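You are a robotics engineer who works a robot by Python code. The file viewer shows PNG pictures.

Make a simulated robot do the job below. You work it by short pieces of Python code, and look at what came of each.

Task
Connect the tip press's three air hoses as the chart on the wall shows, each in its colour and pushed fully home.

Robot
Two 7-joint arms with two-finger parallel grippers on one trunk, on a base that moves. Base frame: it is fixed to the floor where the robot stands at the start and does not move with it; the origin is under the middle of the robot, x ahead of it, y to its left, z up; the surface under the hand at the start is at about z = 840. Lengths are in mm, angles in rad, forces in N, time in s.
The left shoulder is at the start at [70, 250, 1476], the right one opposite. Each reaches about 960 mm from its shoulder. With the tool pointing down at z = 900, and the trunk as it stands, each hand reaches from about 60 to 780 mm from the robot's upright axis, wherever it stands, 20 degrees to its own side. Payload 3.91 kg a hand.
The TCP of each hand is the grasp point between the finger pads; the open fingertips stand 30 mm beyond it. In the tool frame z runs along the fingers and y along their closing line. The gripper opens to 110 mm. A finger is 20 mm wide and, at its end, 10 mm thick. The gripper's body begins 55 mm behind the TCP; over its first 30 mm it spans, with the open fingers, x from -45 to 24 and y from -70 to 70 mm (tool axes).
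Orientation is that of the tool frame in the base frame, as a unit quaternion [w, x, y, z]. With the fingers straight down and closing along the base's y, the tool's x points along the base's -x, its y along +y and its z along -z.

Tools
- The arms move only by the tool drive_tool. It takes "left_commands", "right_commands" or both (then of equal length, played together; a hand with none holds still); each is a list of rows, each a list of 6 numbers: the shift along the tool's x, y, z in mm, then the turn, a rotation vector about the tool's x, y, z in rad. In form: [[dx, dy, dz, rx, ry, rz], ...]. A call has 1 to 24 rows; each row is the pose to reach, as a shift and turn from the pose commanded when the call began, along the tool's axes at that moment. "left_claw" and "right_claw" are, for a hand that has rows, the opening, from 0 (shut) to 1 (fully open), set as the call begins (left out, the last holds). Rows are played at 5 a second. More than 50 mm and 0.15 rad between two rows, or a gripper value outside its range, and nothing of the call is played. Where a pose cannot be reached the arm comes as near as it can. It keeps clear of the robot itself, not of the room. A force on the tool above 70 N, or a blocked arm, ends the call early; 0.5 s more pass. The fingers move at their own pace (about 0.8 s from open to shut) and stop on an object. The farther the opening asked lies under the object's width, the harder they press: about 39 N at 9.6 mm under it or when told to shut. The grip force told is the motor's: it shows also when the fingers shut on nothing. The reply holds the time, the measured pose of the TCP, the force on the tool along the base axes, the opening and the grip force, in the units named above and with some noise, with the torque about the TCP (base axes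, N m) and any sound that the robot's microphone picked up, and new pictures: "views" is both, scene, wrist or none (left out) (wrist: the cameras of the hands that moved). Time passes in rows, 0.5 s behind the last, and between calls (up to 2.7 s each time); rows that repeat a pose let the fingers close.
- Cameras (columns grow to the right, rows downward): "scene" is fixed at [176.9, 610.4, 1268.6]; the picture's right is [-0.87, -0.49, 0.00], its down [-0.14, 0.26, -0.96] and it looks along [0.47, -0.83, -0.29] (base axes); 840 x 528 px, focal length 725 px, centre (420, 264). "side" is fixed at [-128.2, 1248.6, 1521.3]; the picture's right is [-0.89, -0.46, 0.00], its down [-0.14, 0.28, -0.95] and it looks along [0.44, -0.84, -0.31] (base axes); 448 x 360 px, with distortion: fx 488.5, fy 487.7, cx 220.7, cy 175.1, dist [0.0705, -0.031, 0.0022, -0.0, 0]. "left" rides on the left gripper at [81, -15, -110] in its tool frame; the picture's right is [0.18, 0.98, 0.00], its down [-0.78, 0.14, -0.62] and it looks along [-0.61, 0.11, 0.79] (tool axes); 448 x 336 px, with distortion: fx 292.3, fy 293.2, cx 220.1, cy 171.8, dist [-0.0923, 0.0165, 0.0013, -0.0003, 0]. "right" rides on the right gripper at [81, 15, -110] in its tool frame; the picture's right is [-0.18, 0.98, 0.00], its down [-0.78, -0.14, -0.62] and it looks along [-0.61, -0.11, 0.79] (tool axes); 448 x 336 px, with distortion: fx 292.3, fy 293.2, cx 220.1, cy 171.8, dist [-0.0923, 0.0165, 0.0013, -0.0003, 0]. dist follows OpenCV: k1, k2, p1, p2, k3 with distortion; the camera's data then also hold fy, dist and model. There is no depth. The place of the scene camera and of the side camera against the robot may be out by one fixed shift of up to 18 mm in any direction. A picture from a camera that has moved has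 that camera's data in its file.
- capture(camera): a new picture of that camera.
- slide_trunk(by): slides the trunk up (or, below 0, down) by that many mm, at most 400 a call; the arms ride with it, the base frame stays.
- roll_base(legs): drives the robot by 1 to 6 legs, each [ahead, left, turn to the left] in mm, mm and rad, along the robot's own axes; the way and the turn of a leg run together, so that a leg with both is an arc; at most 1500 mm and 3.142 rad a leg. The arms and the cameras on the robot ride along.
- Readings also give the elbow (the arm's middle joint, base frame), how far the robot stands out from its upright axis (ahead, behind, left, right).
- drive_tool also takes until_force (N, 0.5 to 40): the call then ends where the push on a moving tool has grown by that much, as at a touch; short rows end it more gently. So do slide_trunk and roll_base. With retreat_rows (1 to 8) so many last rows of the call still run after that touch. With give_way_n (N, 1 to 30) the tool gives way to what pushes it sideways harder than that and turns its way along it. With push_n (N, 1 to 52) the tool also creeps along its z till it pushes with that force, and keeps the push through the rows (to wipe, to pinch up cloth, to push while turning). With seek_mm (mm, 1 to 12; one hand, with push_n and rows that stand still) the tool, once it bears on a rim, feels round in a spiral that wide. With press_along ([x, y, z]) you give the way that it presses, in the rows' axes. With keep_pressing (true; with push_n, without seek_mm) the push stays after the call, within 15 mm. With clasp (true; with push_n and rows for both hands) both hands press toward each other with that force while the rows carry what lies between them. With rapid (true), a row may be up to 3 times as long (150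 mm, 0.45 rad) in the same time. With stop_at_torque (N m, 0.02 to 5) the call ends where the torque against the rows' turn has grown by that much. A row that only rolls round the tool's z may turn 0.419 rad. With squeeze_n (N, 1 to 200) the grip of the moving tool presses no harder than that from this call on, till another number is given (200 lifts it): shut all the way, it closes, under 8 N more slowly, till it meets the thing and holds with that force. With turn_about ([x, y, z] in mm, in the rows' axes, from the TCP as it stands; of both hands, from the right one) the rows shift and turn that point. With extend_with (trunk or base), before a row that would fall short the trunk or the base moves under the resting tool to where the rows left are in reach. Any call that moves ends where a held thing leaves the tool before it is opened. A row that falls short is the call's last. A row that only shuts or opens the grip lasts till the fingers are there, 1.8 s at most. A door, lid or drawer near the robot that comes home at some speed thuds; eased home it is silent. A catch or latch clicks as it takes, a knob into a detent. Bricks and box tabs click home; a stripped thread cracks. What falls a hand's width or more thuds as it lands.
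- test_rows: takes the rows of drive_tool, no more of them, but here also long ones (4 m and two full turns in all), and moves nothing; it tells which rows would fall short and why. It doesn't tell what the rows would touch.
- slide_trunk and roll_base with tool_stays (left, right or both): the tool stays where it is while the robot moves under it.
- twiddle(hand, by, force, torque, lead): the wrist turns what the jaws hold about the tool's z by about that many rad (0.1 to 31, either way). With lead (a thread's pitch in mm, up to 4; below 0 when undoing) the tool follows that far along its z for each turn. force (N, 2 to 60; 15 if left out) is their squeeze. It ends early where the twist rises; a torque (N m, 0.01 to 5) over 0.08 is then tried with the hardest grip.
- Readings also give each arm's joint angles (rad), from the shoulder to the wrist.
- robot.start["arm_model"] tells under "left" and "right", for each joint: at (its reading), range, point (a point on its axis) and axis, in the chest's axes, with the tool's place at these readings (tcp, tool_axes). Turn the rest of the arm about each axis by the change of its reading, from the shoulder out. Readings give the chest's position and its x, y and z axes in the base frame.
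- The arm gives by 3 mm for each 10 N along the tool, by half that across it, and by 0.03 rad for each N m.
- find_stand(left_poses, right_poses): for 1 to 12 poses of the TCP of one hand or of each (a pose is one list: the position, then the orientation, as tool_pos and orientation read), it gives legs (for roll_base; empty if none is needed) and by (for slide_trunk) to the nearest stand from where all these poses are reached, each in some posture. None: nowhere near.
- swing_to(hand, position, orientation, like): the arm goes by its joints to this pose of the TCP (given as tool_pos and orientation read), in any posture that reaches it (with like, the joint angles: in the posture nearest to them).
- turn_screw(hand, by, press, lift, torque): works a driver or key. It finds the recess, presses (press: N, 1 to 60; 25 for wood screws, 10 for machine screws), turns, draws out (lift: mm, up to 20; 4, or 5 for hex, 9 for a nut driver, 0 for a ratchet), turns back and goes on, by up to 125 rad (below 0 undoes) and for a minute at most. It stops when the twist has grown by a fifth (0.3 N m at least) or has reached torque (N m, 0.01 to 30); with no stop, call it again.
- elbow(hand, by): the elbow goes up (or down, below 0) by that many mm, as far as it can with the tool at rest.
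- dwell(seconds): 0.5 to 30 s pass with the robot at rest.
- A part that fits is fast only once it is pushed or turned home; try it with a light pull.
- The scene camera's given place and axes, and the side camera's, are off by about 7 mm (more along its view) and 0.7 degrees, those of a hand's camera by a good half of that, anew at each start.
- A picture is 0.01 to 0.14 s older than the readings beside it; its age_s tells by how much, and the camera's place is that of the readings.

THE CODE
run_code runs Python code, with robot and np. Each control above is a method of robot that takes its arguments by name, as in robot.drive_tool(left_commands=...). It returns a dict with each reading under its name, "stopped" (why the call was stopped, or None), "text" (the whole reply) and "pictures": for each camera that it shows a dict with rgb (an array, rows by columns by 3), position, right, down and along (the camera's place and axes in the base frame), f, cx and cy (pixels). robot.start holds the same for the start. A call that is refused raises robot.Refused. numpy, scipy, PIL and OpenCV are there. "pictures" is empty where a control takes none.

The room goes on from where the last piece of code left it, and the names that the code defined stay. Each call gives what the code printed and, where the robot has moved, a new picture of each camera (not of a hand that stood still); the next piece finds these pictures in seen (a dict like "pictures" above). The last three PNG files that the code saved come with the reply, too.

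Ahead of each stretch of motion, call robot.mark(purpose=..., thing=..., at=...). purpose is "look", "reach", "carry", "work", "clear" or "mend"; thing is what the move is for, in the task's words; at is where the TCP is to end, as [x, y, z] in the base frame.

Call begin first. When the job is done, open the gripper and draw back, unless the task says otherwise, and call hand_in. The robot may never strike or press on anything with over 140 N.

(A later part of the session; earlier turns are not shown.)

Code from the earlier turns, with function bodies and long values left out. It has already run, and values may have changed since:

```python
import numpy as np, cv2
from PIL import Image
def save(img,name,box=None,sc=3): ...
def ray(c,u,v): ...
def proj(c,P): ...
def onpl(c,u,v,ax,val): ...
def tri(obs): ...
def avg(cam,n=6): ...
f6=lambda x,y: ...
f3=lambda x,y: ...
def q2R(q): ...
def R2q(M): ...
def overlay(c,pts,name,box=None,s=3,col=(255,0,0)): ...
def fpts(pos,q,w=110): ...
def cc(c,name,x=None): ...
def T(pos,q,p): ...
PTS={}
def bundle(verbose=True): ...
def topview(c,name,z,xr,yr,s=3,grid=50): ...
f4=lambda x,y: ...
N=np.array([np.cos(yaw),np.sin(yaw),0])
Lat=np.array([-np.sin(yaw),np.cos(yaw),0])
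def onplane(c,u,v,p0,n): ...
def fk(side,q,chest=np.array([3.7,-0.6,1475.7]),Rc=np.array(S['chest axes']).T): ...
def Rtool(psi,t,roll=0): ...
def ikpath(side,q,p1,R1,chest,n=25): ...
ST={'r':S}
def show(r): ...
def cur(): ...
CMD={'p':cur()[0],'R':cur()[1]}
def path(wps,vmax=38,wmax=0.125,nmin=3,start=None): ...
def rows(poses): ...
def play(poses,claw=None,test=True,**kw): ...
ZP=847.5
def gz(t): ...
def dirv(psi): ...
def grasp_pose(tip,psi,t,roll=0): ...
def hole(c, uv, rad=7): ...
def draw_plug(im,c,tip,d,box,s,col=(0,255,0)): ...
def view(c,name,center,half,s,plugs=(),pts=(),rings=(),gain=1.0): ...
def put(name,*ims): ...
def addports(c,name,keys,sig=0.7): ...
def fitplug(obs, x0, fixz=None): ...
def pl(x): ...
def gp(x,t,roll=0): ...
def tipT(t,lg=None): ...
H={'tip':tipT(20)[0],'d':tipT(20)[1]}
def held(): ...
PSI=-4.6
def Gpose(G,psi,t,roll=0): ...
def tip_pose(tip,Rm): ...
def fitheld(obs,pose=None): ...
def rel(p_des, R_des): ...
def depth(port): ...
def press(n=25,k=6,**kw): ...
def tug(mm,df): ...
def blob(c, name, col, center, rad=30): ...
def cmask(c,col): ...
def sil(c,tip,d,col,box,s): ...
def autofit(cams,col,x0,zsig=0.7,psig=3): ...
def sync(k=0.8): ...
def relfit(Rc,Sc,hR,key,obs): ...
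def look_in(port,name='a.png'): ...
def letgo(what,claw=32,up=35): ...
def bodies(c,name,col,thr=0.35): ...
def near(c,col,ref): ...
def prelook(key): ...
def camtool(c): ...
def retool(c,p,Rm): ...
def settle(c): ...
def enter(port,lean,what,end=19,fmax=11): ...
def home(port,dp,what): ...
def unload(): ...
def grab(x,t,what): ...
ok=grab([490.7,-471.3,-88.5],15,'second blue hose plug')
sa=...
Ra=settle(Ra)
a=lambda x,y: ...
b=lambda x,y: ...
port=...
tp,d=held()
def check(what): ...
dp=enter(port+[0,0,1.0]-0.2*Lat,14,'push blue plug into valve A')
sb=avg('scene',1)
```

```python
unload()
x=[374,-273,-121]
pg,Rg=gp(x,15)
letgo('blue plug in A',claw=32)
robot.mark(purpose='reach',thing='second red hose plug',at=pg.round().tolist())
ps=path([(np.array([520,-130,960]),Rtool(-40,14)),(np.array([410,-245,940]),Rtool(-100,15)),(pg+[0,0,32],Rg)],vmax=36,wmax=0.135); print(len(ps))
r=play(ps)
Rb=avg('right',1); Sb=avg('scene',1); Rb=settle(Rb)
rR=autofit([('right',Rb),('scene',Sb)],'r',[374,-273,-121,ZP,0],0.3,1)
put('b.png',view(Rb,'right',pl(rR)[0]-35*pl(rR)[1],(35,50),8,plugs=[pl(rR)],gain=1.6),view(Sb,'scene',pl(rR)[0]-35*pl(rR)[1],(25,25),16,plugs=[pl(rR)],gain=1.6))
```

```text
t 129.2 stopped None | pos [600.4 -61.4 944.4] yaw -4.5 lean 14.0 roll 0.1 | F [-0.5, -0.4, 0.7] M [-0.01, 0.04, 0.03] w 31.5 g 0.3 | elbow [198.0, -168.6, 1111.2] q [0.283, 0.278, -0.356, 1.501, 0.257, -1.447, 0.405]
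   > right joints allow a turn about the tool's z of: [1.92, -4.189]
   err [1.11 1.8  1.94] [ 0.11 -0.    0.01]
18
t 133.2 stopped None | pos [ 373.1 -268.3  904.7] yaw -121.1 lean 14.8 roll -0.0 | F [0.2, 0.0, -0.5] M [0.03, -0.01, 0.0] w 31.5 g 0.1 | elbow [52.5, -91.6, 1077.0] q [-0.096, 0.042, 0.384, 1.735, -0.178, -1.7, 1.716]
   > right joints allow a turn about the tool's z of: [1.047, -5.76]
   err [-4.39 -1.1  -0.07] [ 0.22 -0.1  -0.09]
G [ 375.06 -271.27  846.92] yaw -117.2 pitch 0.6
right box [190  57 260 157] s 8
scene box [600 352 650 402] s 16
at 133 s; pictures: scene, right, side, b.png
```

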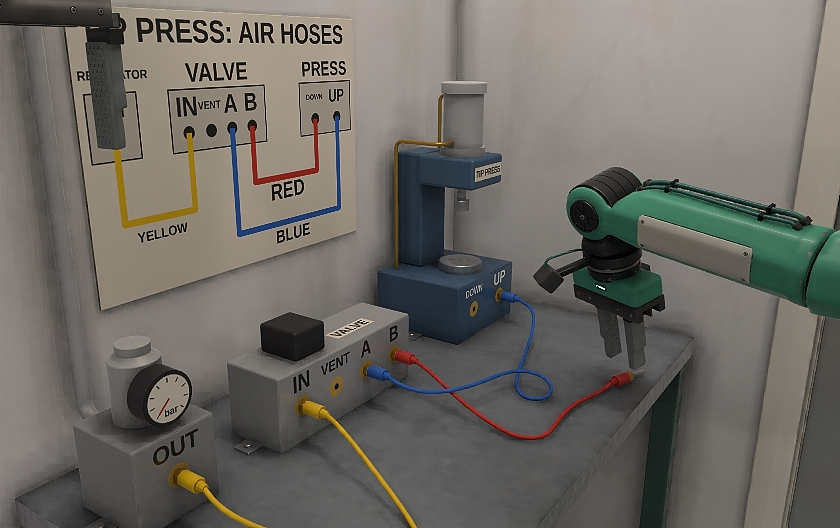

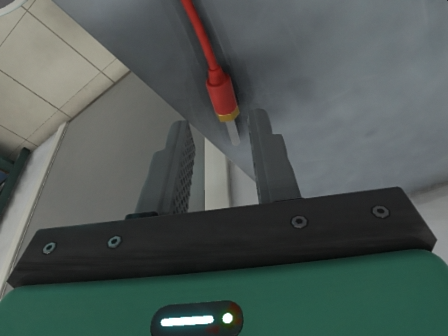

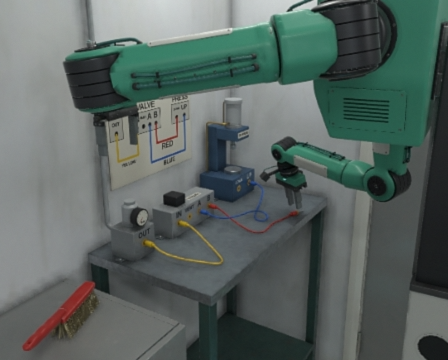

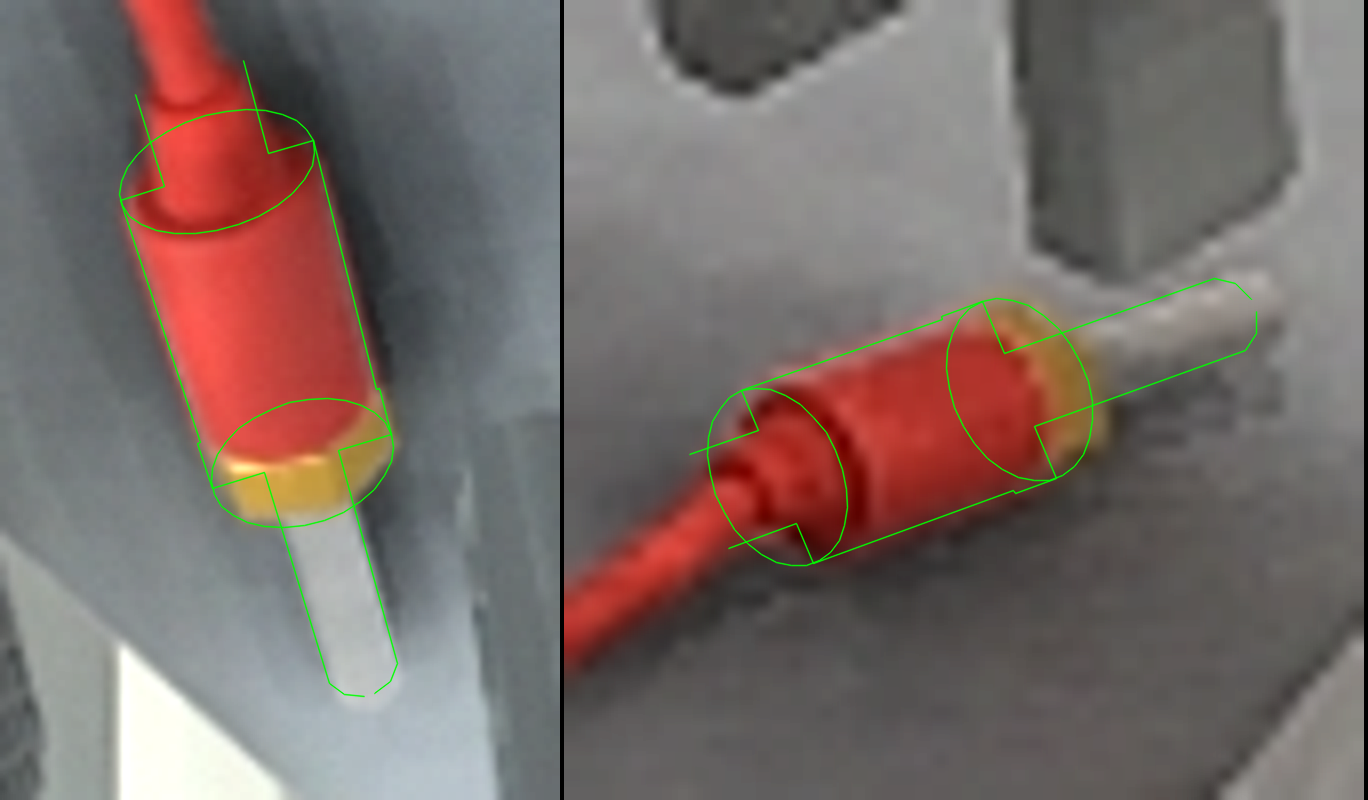

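```python
sync(1.0)
ok=grab([374.9,-271.7,-117.2],15,'second red hose plug'); print(ok)
if ok:
    sync(0.6)
    Ri=Rtool(PSI,14); pre=tip_pose(PTS['DOWN']+[0.9,-1.5,0]-16*N,Ri)
    robot.mark(purpose='carry',thing='red hose plug to press DOWN',at=pre[0].round().tolist())
    ps=path([Gpose((380,-274,878),-112,15),Gpose((440,-305,915),-65,15),Gpose((510,-318,900),-18,14),pre],vmax=24,wmax=0.12); print(len(ps))
    r=play(ps)
    if r: Ra,sa=prelook('DOWN')
```

```text
t 134.9 stopped None | pos [ 378.3 -265.8  870.5] yaw -117.6 lean 15.1 roll 0.1 | F [0.3, -0.1, 1.3] M [-0.03, -0.02, 0.02] w 31.5 g 0.2 | elbow [49.3, -92.9, 1076.2] q [-0.098, 0.045, 0.36, 1.646, -0.185, -1.599, 1.698]
   > right joints allow a turn about the tool's z of: [1.047, -5.76]
   err [ 0.31 -0.12 -1.37] [-0.16 -0.05 -0.44]
z above plan -1.3659652396972888
t 135.7 stopped None | pos [ 378.1 -265.6  870.4] yaw -117.3 lean 15.1 roll -0.1 | F [-0.7, 0.5, 1.8] M [0.0, 0.02, -0.02] w 13.2 g 38.6 | elbow [49.3, -92.9, 1076.2] q [-0.098, 0.047, 0.358, 1.644, -0.183, -1.6, 1.695]
   > right joints allow a turn about the tool's z of: [1.047, -5.76]
   err [ 0.11  0.08 -1.47] [-0.09  0.14 -0.11]
True
19
t 139.9 stopped None | pos [ 543.3 -322.8  909.7] yaw -4.7 lean 13.9 roll 0.1 | F [1.0, -0.6, -0.6] M [-0.03, 0.02, -0.04] w 13.2 g 38.7 | elbow [126.8, -288.5, 1150.2] q [0.11, 0.597, -0.077, 1.375, 0.595, -1.23, 0.04]
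   > right joints allow a turn about the tool's z of: [4.712, -3.491]
   err [-0.26 -0.96  0.36] [ 0.12  0.09 -0.12]
right box [199 105 259 225] s 9
right box [199 105 259 225] s 9
scene box [464 289 528 337] s 12
scene box [464 289 528 337] s 12
cam pose vs reading [-1.52 -0.72  0.06]
at 140 s; pictures: scene, right, side, a.png, b.png
```

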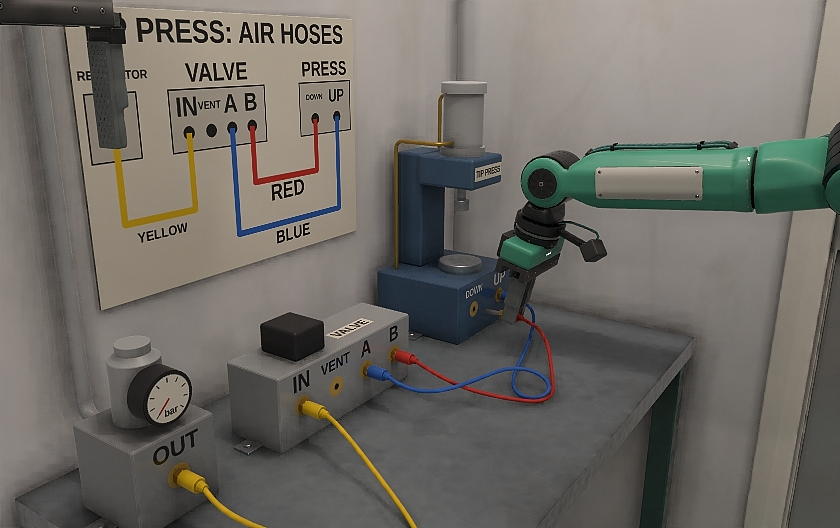

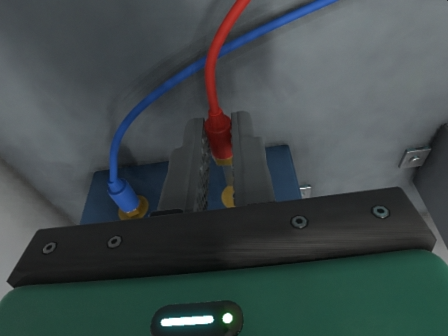

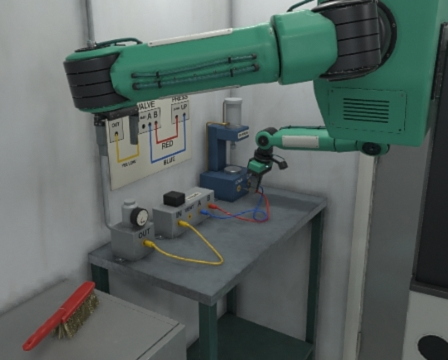

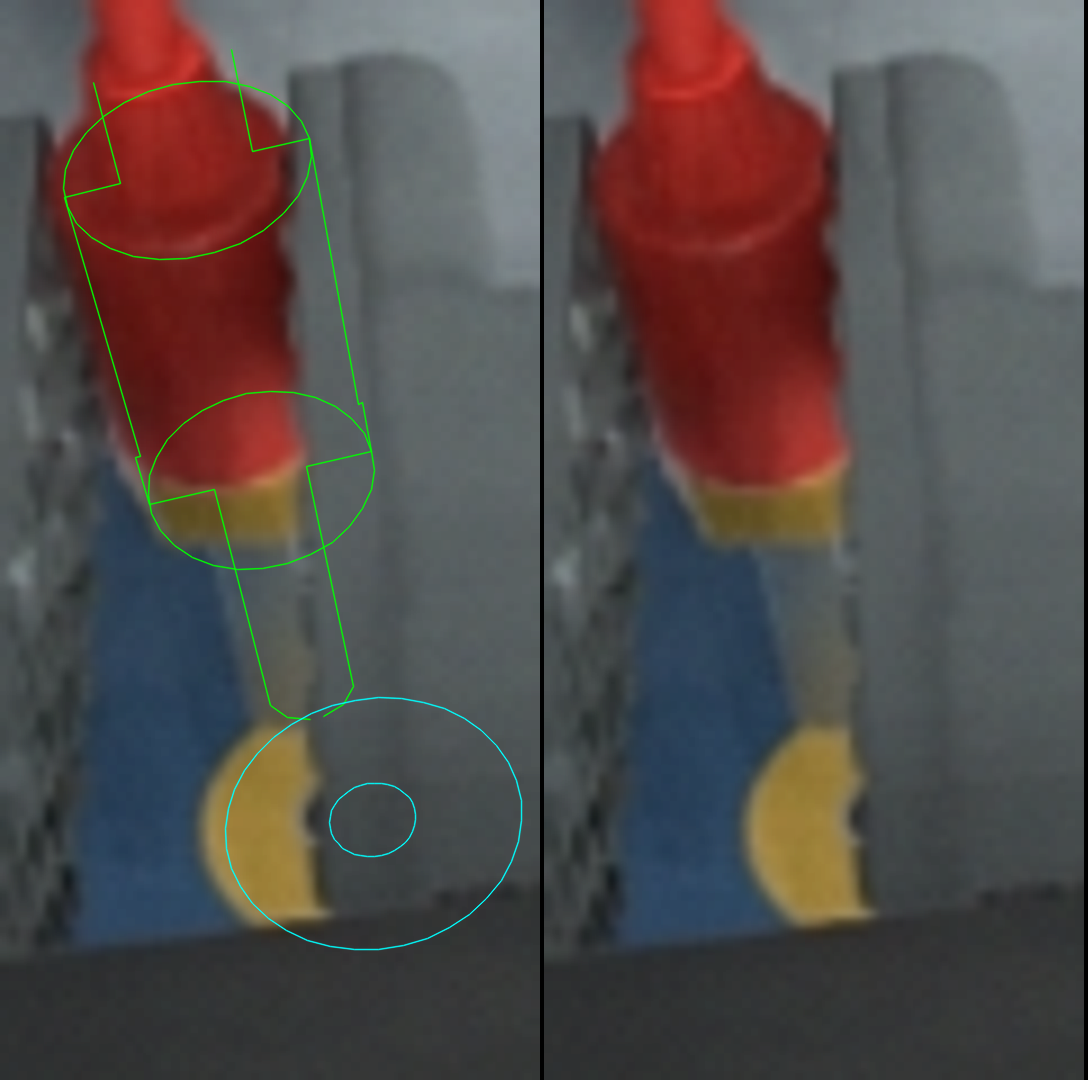

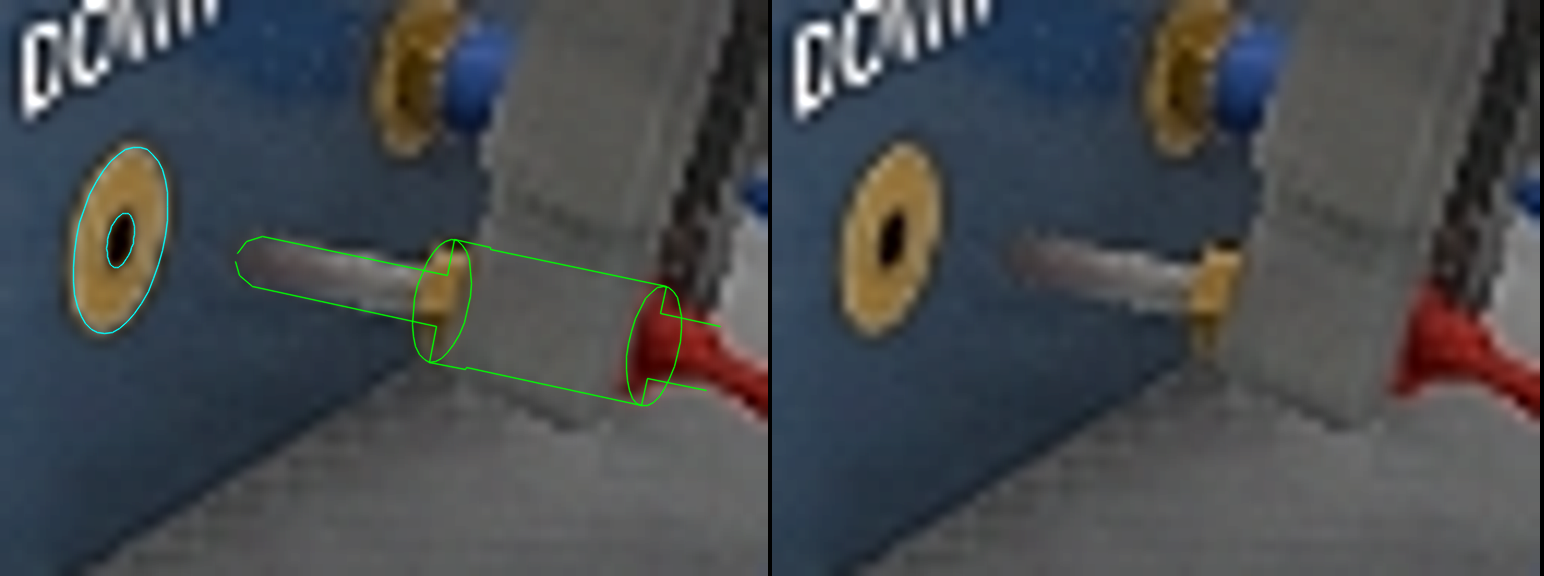

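```python
Ra=settle(Ra)
a=lambda x,y:(199+x/9,105+y/9); b=lambda x,y:(464+x/12,289+y/12)
port=relfit(Ra,sa,a(347,820),'DOWN',[('right',Ra,58,*a(170,165)),('right',Ra,3,*a(291,708)),('scene',sa,3,*b(256,260)),('scene',sa,29,*b(440,299)),('scene',sa,58,*b(645,342))])
tp,d=held()
put('a.png',view(Ra,'right',tp-22*d,(30,55),8,plugs=[held()],rings=[port],gain=1.4),view(sa,'scene',tp-18*d,(36,24),12,plugs=[held()],rings=[port],gain=1.4))
```

```text
hole (array([ 612.3, -326.9,  882.9]), [0.2, 0.2]) map [ 611.75 -325.9   883.14]
tip [-46.81  -0.23  37.71] lean in hand 14.1 z at x=0: 26.0 res [-0.31  0.06  0.52 -0.38 -0.31 -0.54 -0.26 -0.25  0.29  0.22 -0.23]
   tip vs port: depth -15.0 lat -1.7 up 1.3 pitch -0.1
right box [197 110 257 220] s 8
scene box [457 288 529 336] s 12
at 140 s; pictures: a.png
```

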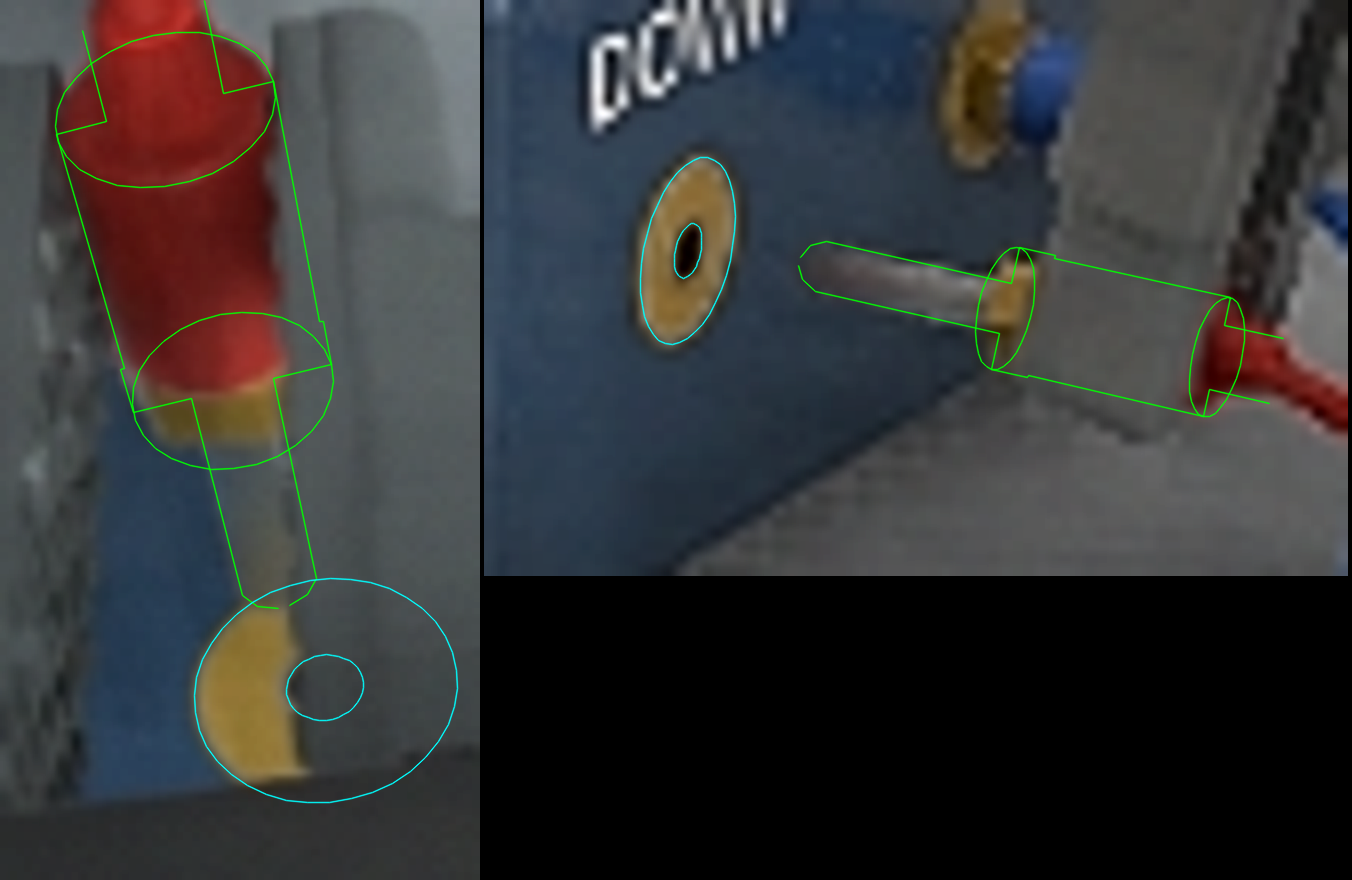

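```python
dp=enter(port+[0,0,0.9]-0.2*Lat,14.8,'push red plug into press DOWN')
print(home(port,dp,'red plug in DOWN'))
look_in(PTS['DOWN'])
```

```text
t 141.9 stopped None | pos [ 575.4 -323.5  909.1] yaw -4.6 lean 14.7 roll 0.1 | F [-4.9, 1.5, 2.2] M [0.0, 0.02, 0.04] w 13.2 g 38.6 | elbow [158.9, -280.9, 1151.3] q [0.206, 0.572, -0.106, 1.272, 0.583, -1.211, 0.01]
   > right joints allow a turn about the tool's z of: [4.538, -3.316]
   err [-1.83 -0.38  1.01] [ 0.21  0.11 -0.13]
   tip vs port: depth 17.8 lat 0.5 up 0.7 pitch 0.6
t 144.0 stopped None | pos [ 587.4 -324.2  908.4] yaw -4.6 lean 13.0 roll -0.1 | F [-30.4, 5.2, 6.3] M [0.14, 0.55, -0.03] w 13.2 g 39.4 | elbow [183.8, -278.5, 1154.0] q [0.278, 0.557, -0.133, 1.187, 0.578, -1.225, -0.014]
   > right joints allow a turn about the tool's z of: [4.363, -3.316]
   > heard: snap
   tip vs port: depth 29.1 lat 0.4 up -0.7 pitch -1.1
t 145.6 stopped None | pos [ 587.3 -325.6  907.6] yaw -4.7 lean 14.9 roll -0.1 | F [10.0, -2.1, -0.7] M [-0.09, 0.05, -0.07] w 13.2 g 38.9 | elbow [167.9, -280.0, 1151.0] q [0.234, 0.565, -0.115, 1.243, 0.574, -1.201, 0.005]
   > right joints allow a turn about the tool's z of: [4.538, -3.316]
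   err [17.11 -2.78 -0.8 ] [-0.18 -1.96 -0.13]
   pull 10.1 N, hand moved 0.0
   total hand move 0.0
True
right box [192 102 252 202] s 8
scene box [437 279 517 339] s 11
at 146 s; pictures: scene, right, side, a.png
```

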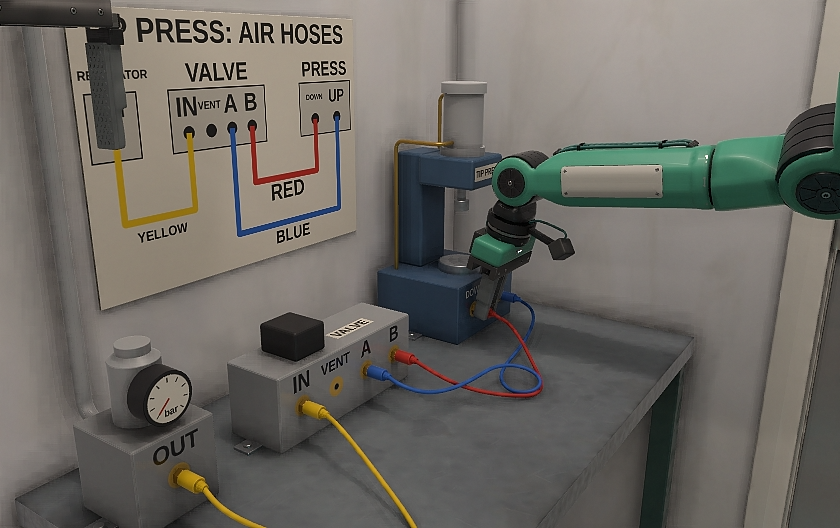

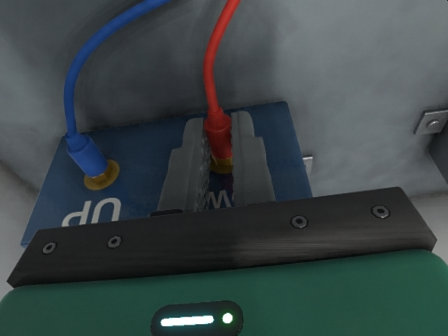

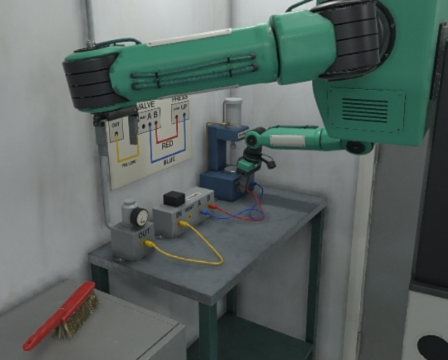

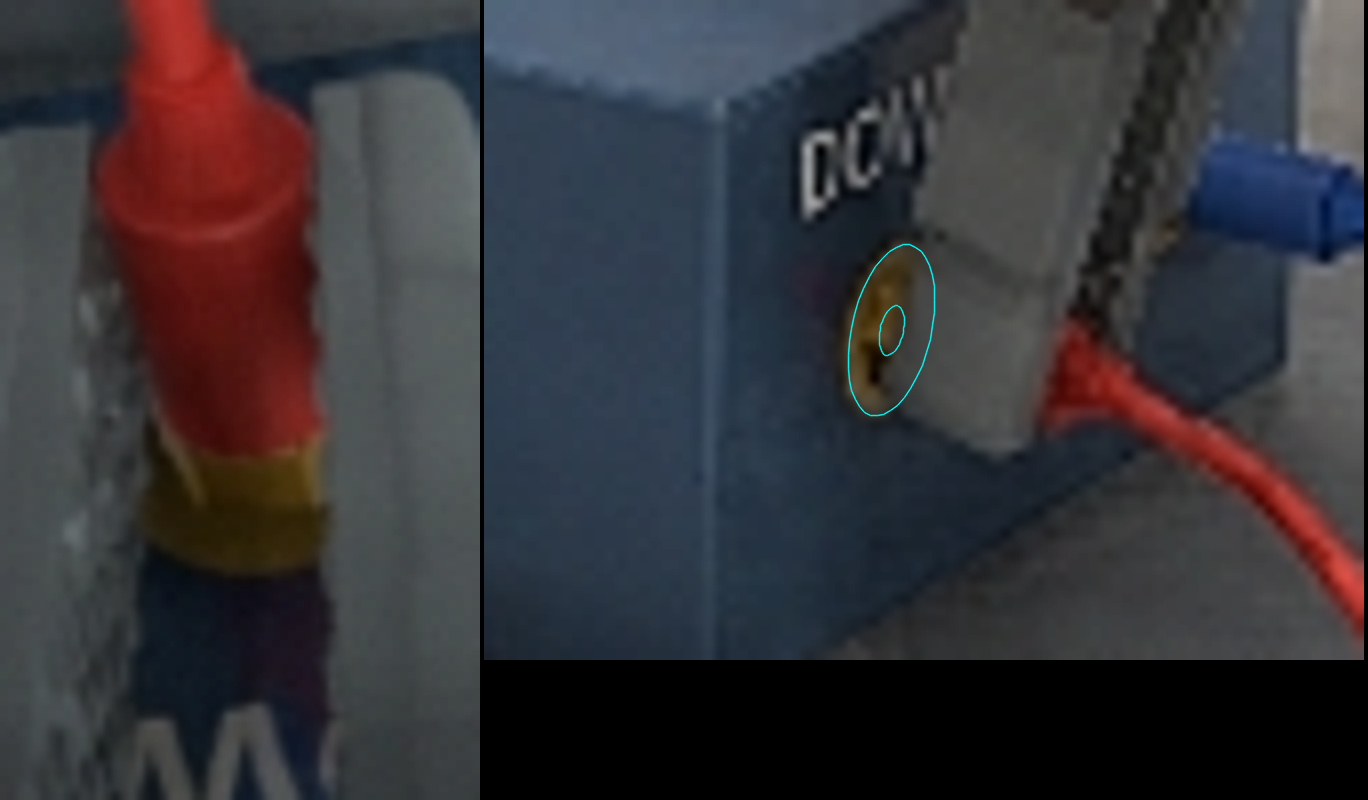

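```python
unload()
letgo('red plug in DOWN',claw=45)
end=np.array([470,-290,1020.])
robot.mark(purpose='clear',thing='connected hoses',at=end.tolist())
r=play(path([(end,Rtool(PSI,15))],vmax=35),claw=1.0)
Sf=avg('scene',6); Rf=avg('right',4)
ims=[view(Sf,'scene',PTS[k]-14*N,(24,18),10,plugs=[(PTS[k]+29*N,N)],gain=1.4) for k in ['OUT','IN','A','B','DOWN','UP']]
Image.fromarray(np.vstack([np.hstack(ims[:3]),np.hstack(ims[3:])])).save('a.png')
save(Sf['rgb'],'b.png',(130,250,600,528),3)
save(Rf['rgb'],'c.png',(0,0,448,230),3)
```

```text
t 147.8 stopped None | pos [ 574.7 -322.   941.8] yaw -4.6 lean 14.7 roll -0.1 | F [0.5, 0.0, 0.2] M [-0.01, -0.02, -0.02] w 45.4 g 0.0 | elbow [152.5, -293.4, 1152.4] q [0.194, 0.6, -0.091, 1.365, 0.593, -1.283, 0.044]
   > right joints allow a turn about the tool's z of: [4.538, -3.491]
   err [0.79 2.46 0.38] [-0.01  0.23  0.11]
t 149.3 stopped None | pos [ 470.9 -290.8 1019. ] yaw -4.8 lean 14.9 roll 0.1 | F [0.7, 0.3, -0.2] M [-0.02, 0.0, -0.01] w 109.8 g 0.0 | elbow [50.0, -325.1, 1169.6] q [-0.131, 0.693, 0.07, 1.868, 0.649, -1.456, 0.22]
   > right joints allow a turn about the tool's z of: [3.316, -3.665]
   err [ 0.9 -0.8 -1. ] [ 0.06  0.05 -0.25]
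scene box [165 462 213 498] s 10
scene box [288 391 336 427] s 10
scene box [351 354 399 390] s 10
scene box [378 338 426 374] s 10
scene box [458 292 506 328] s 10
scene box [482 278 530 314] s 10
at 149 s; pictures: scene, right, side, a.png, b.png, c.png
```

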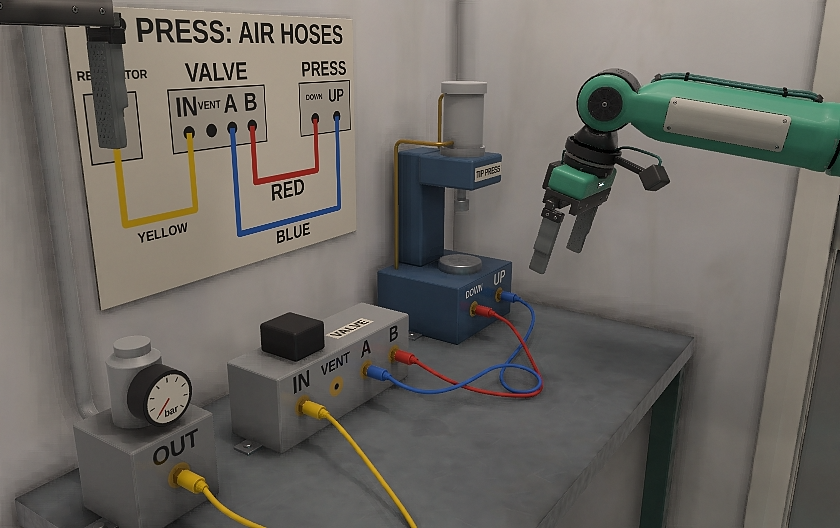

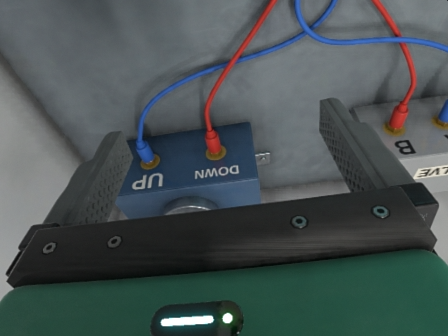

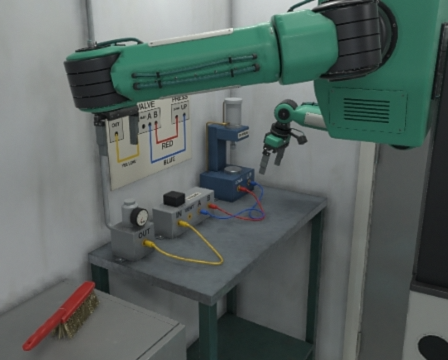

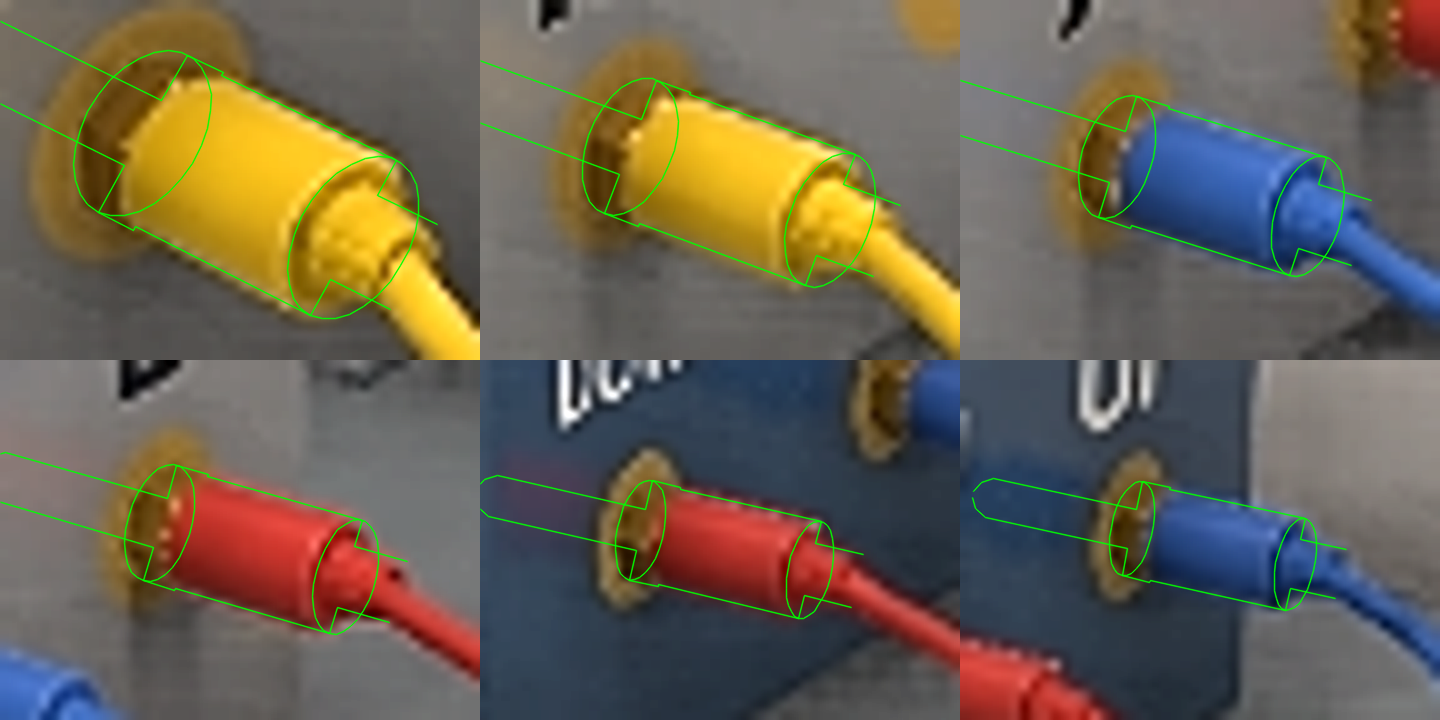

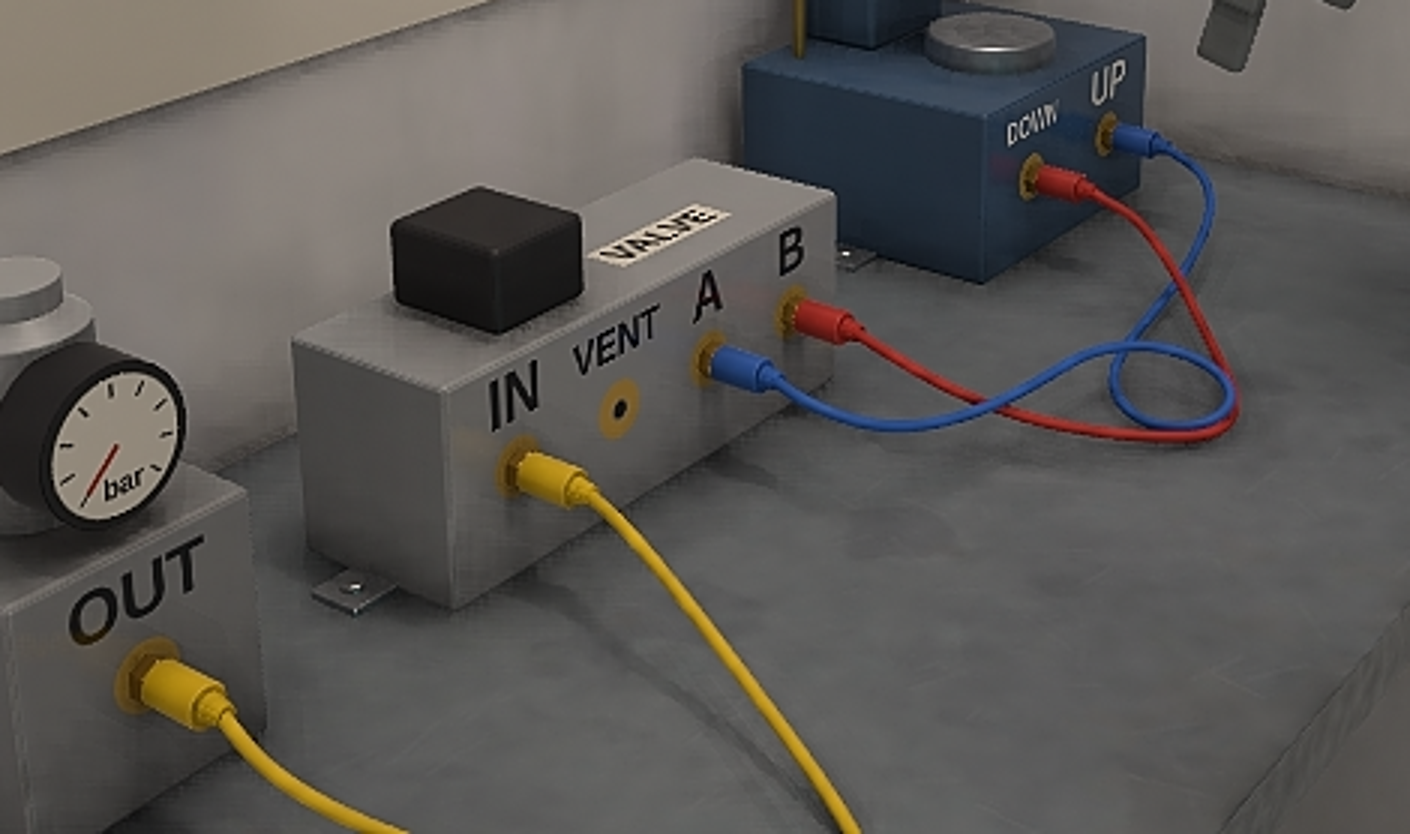

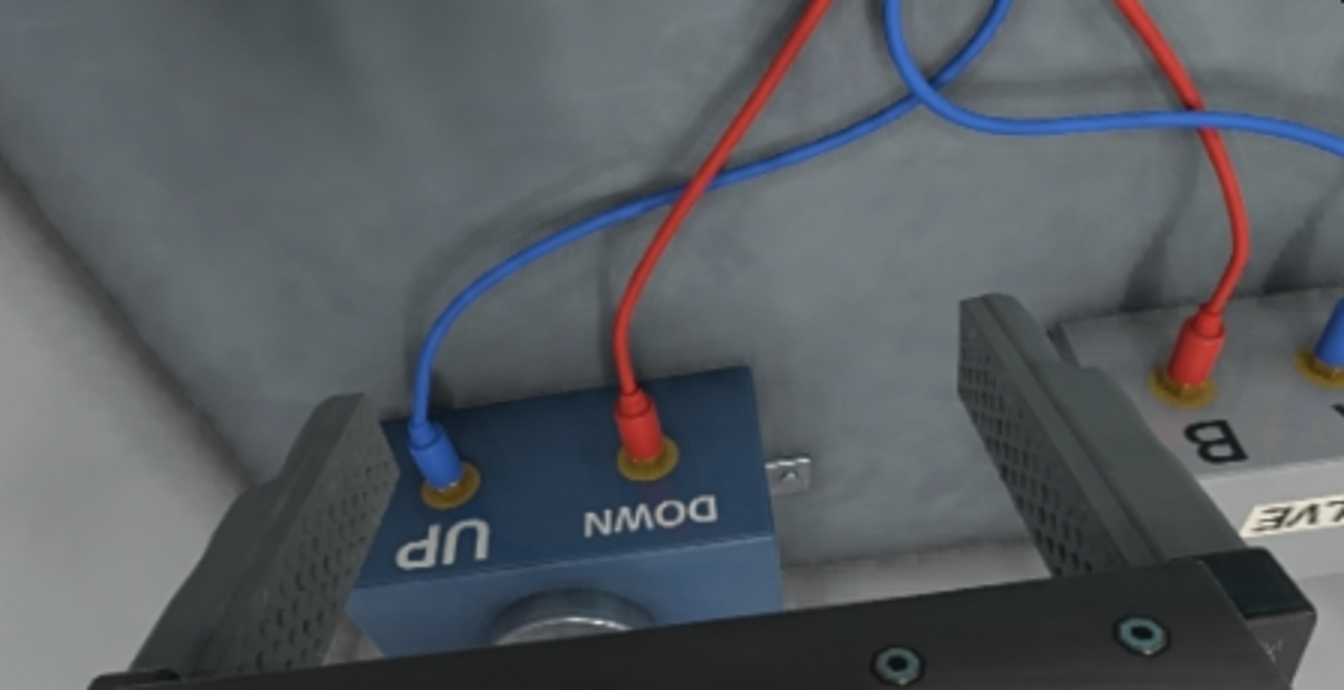

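Request:
hand_in()

```text
Handed in.
```

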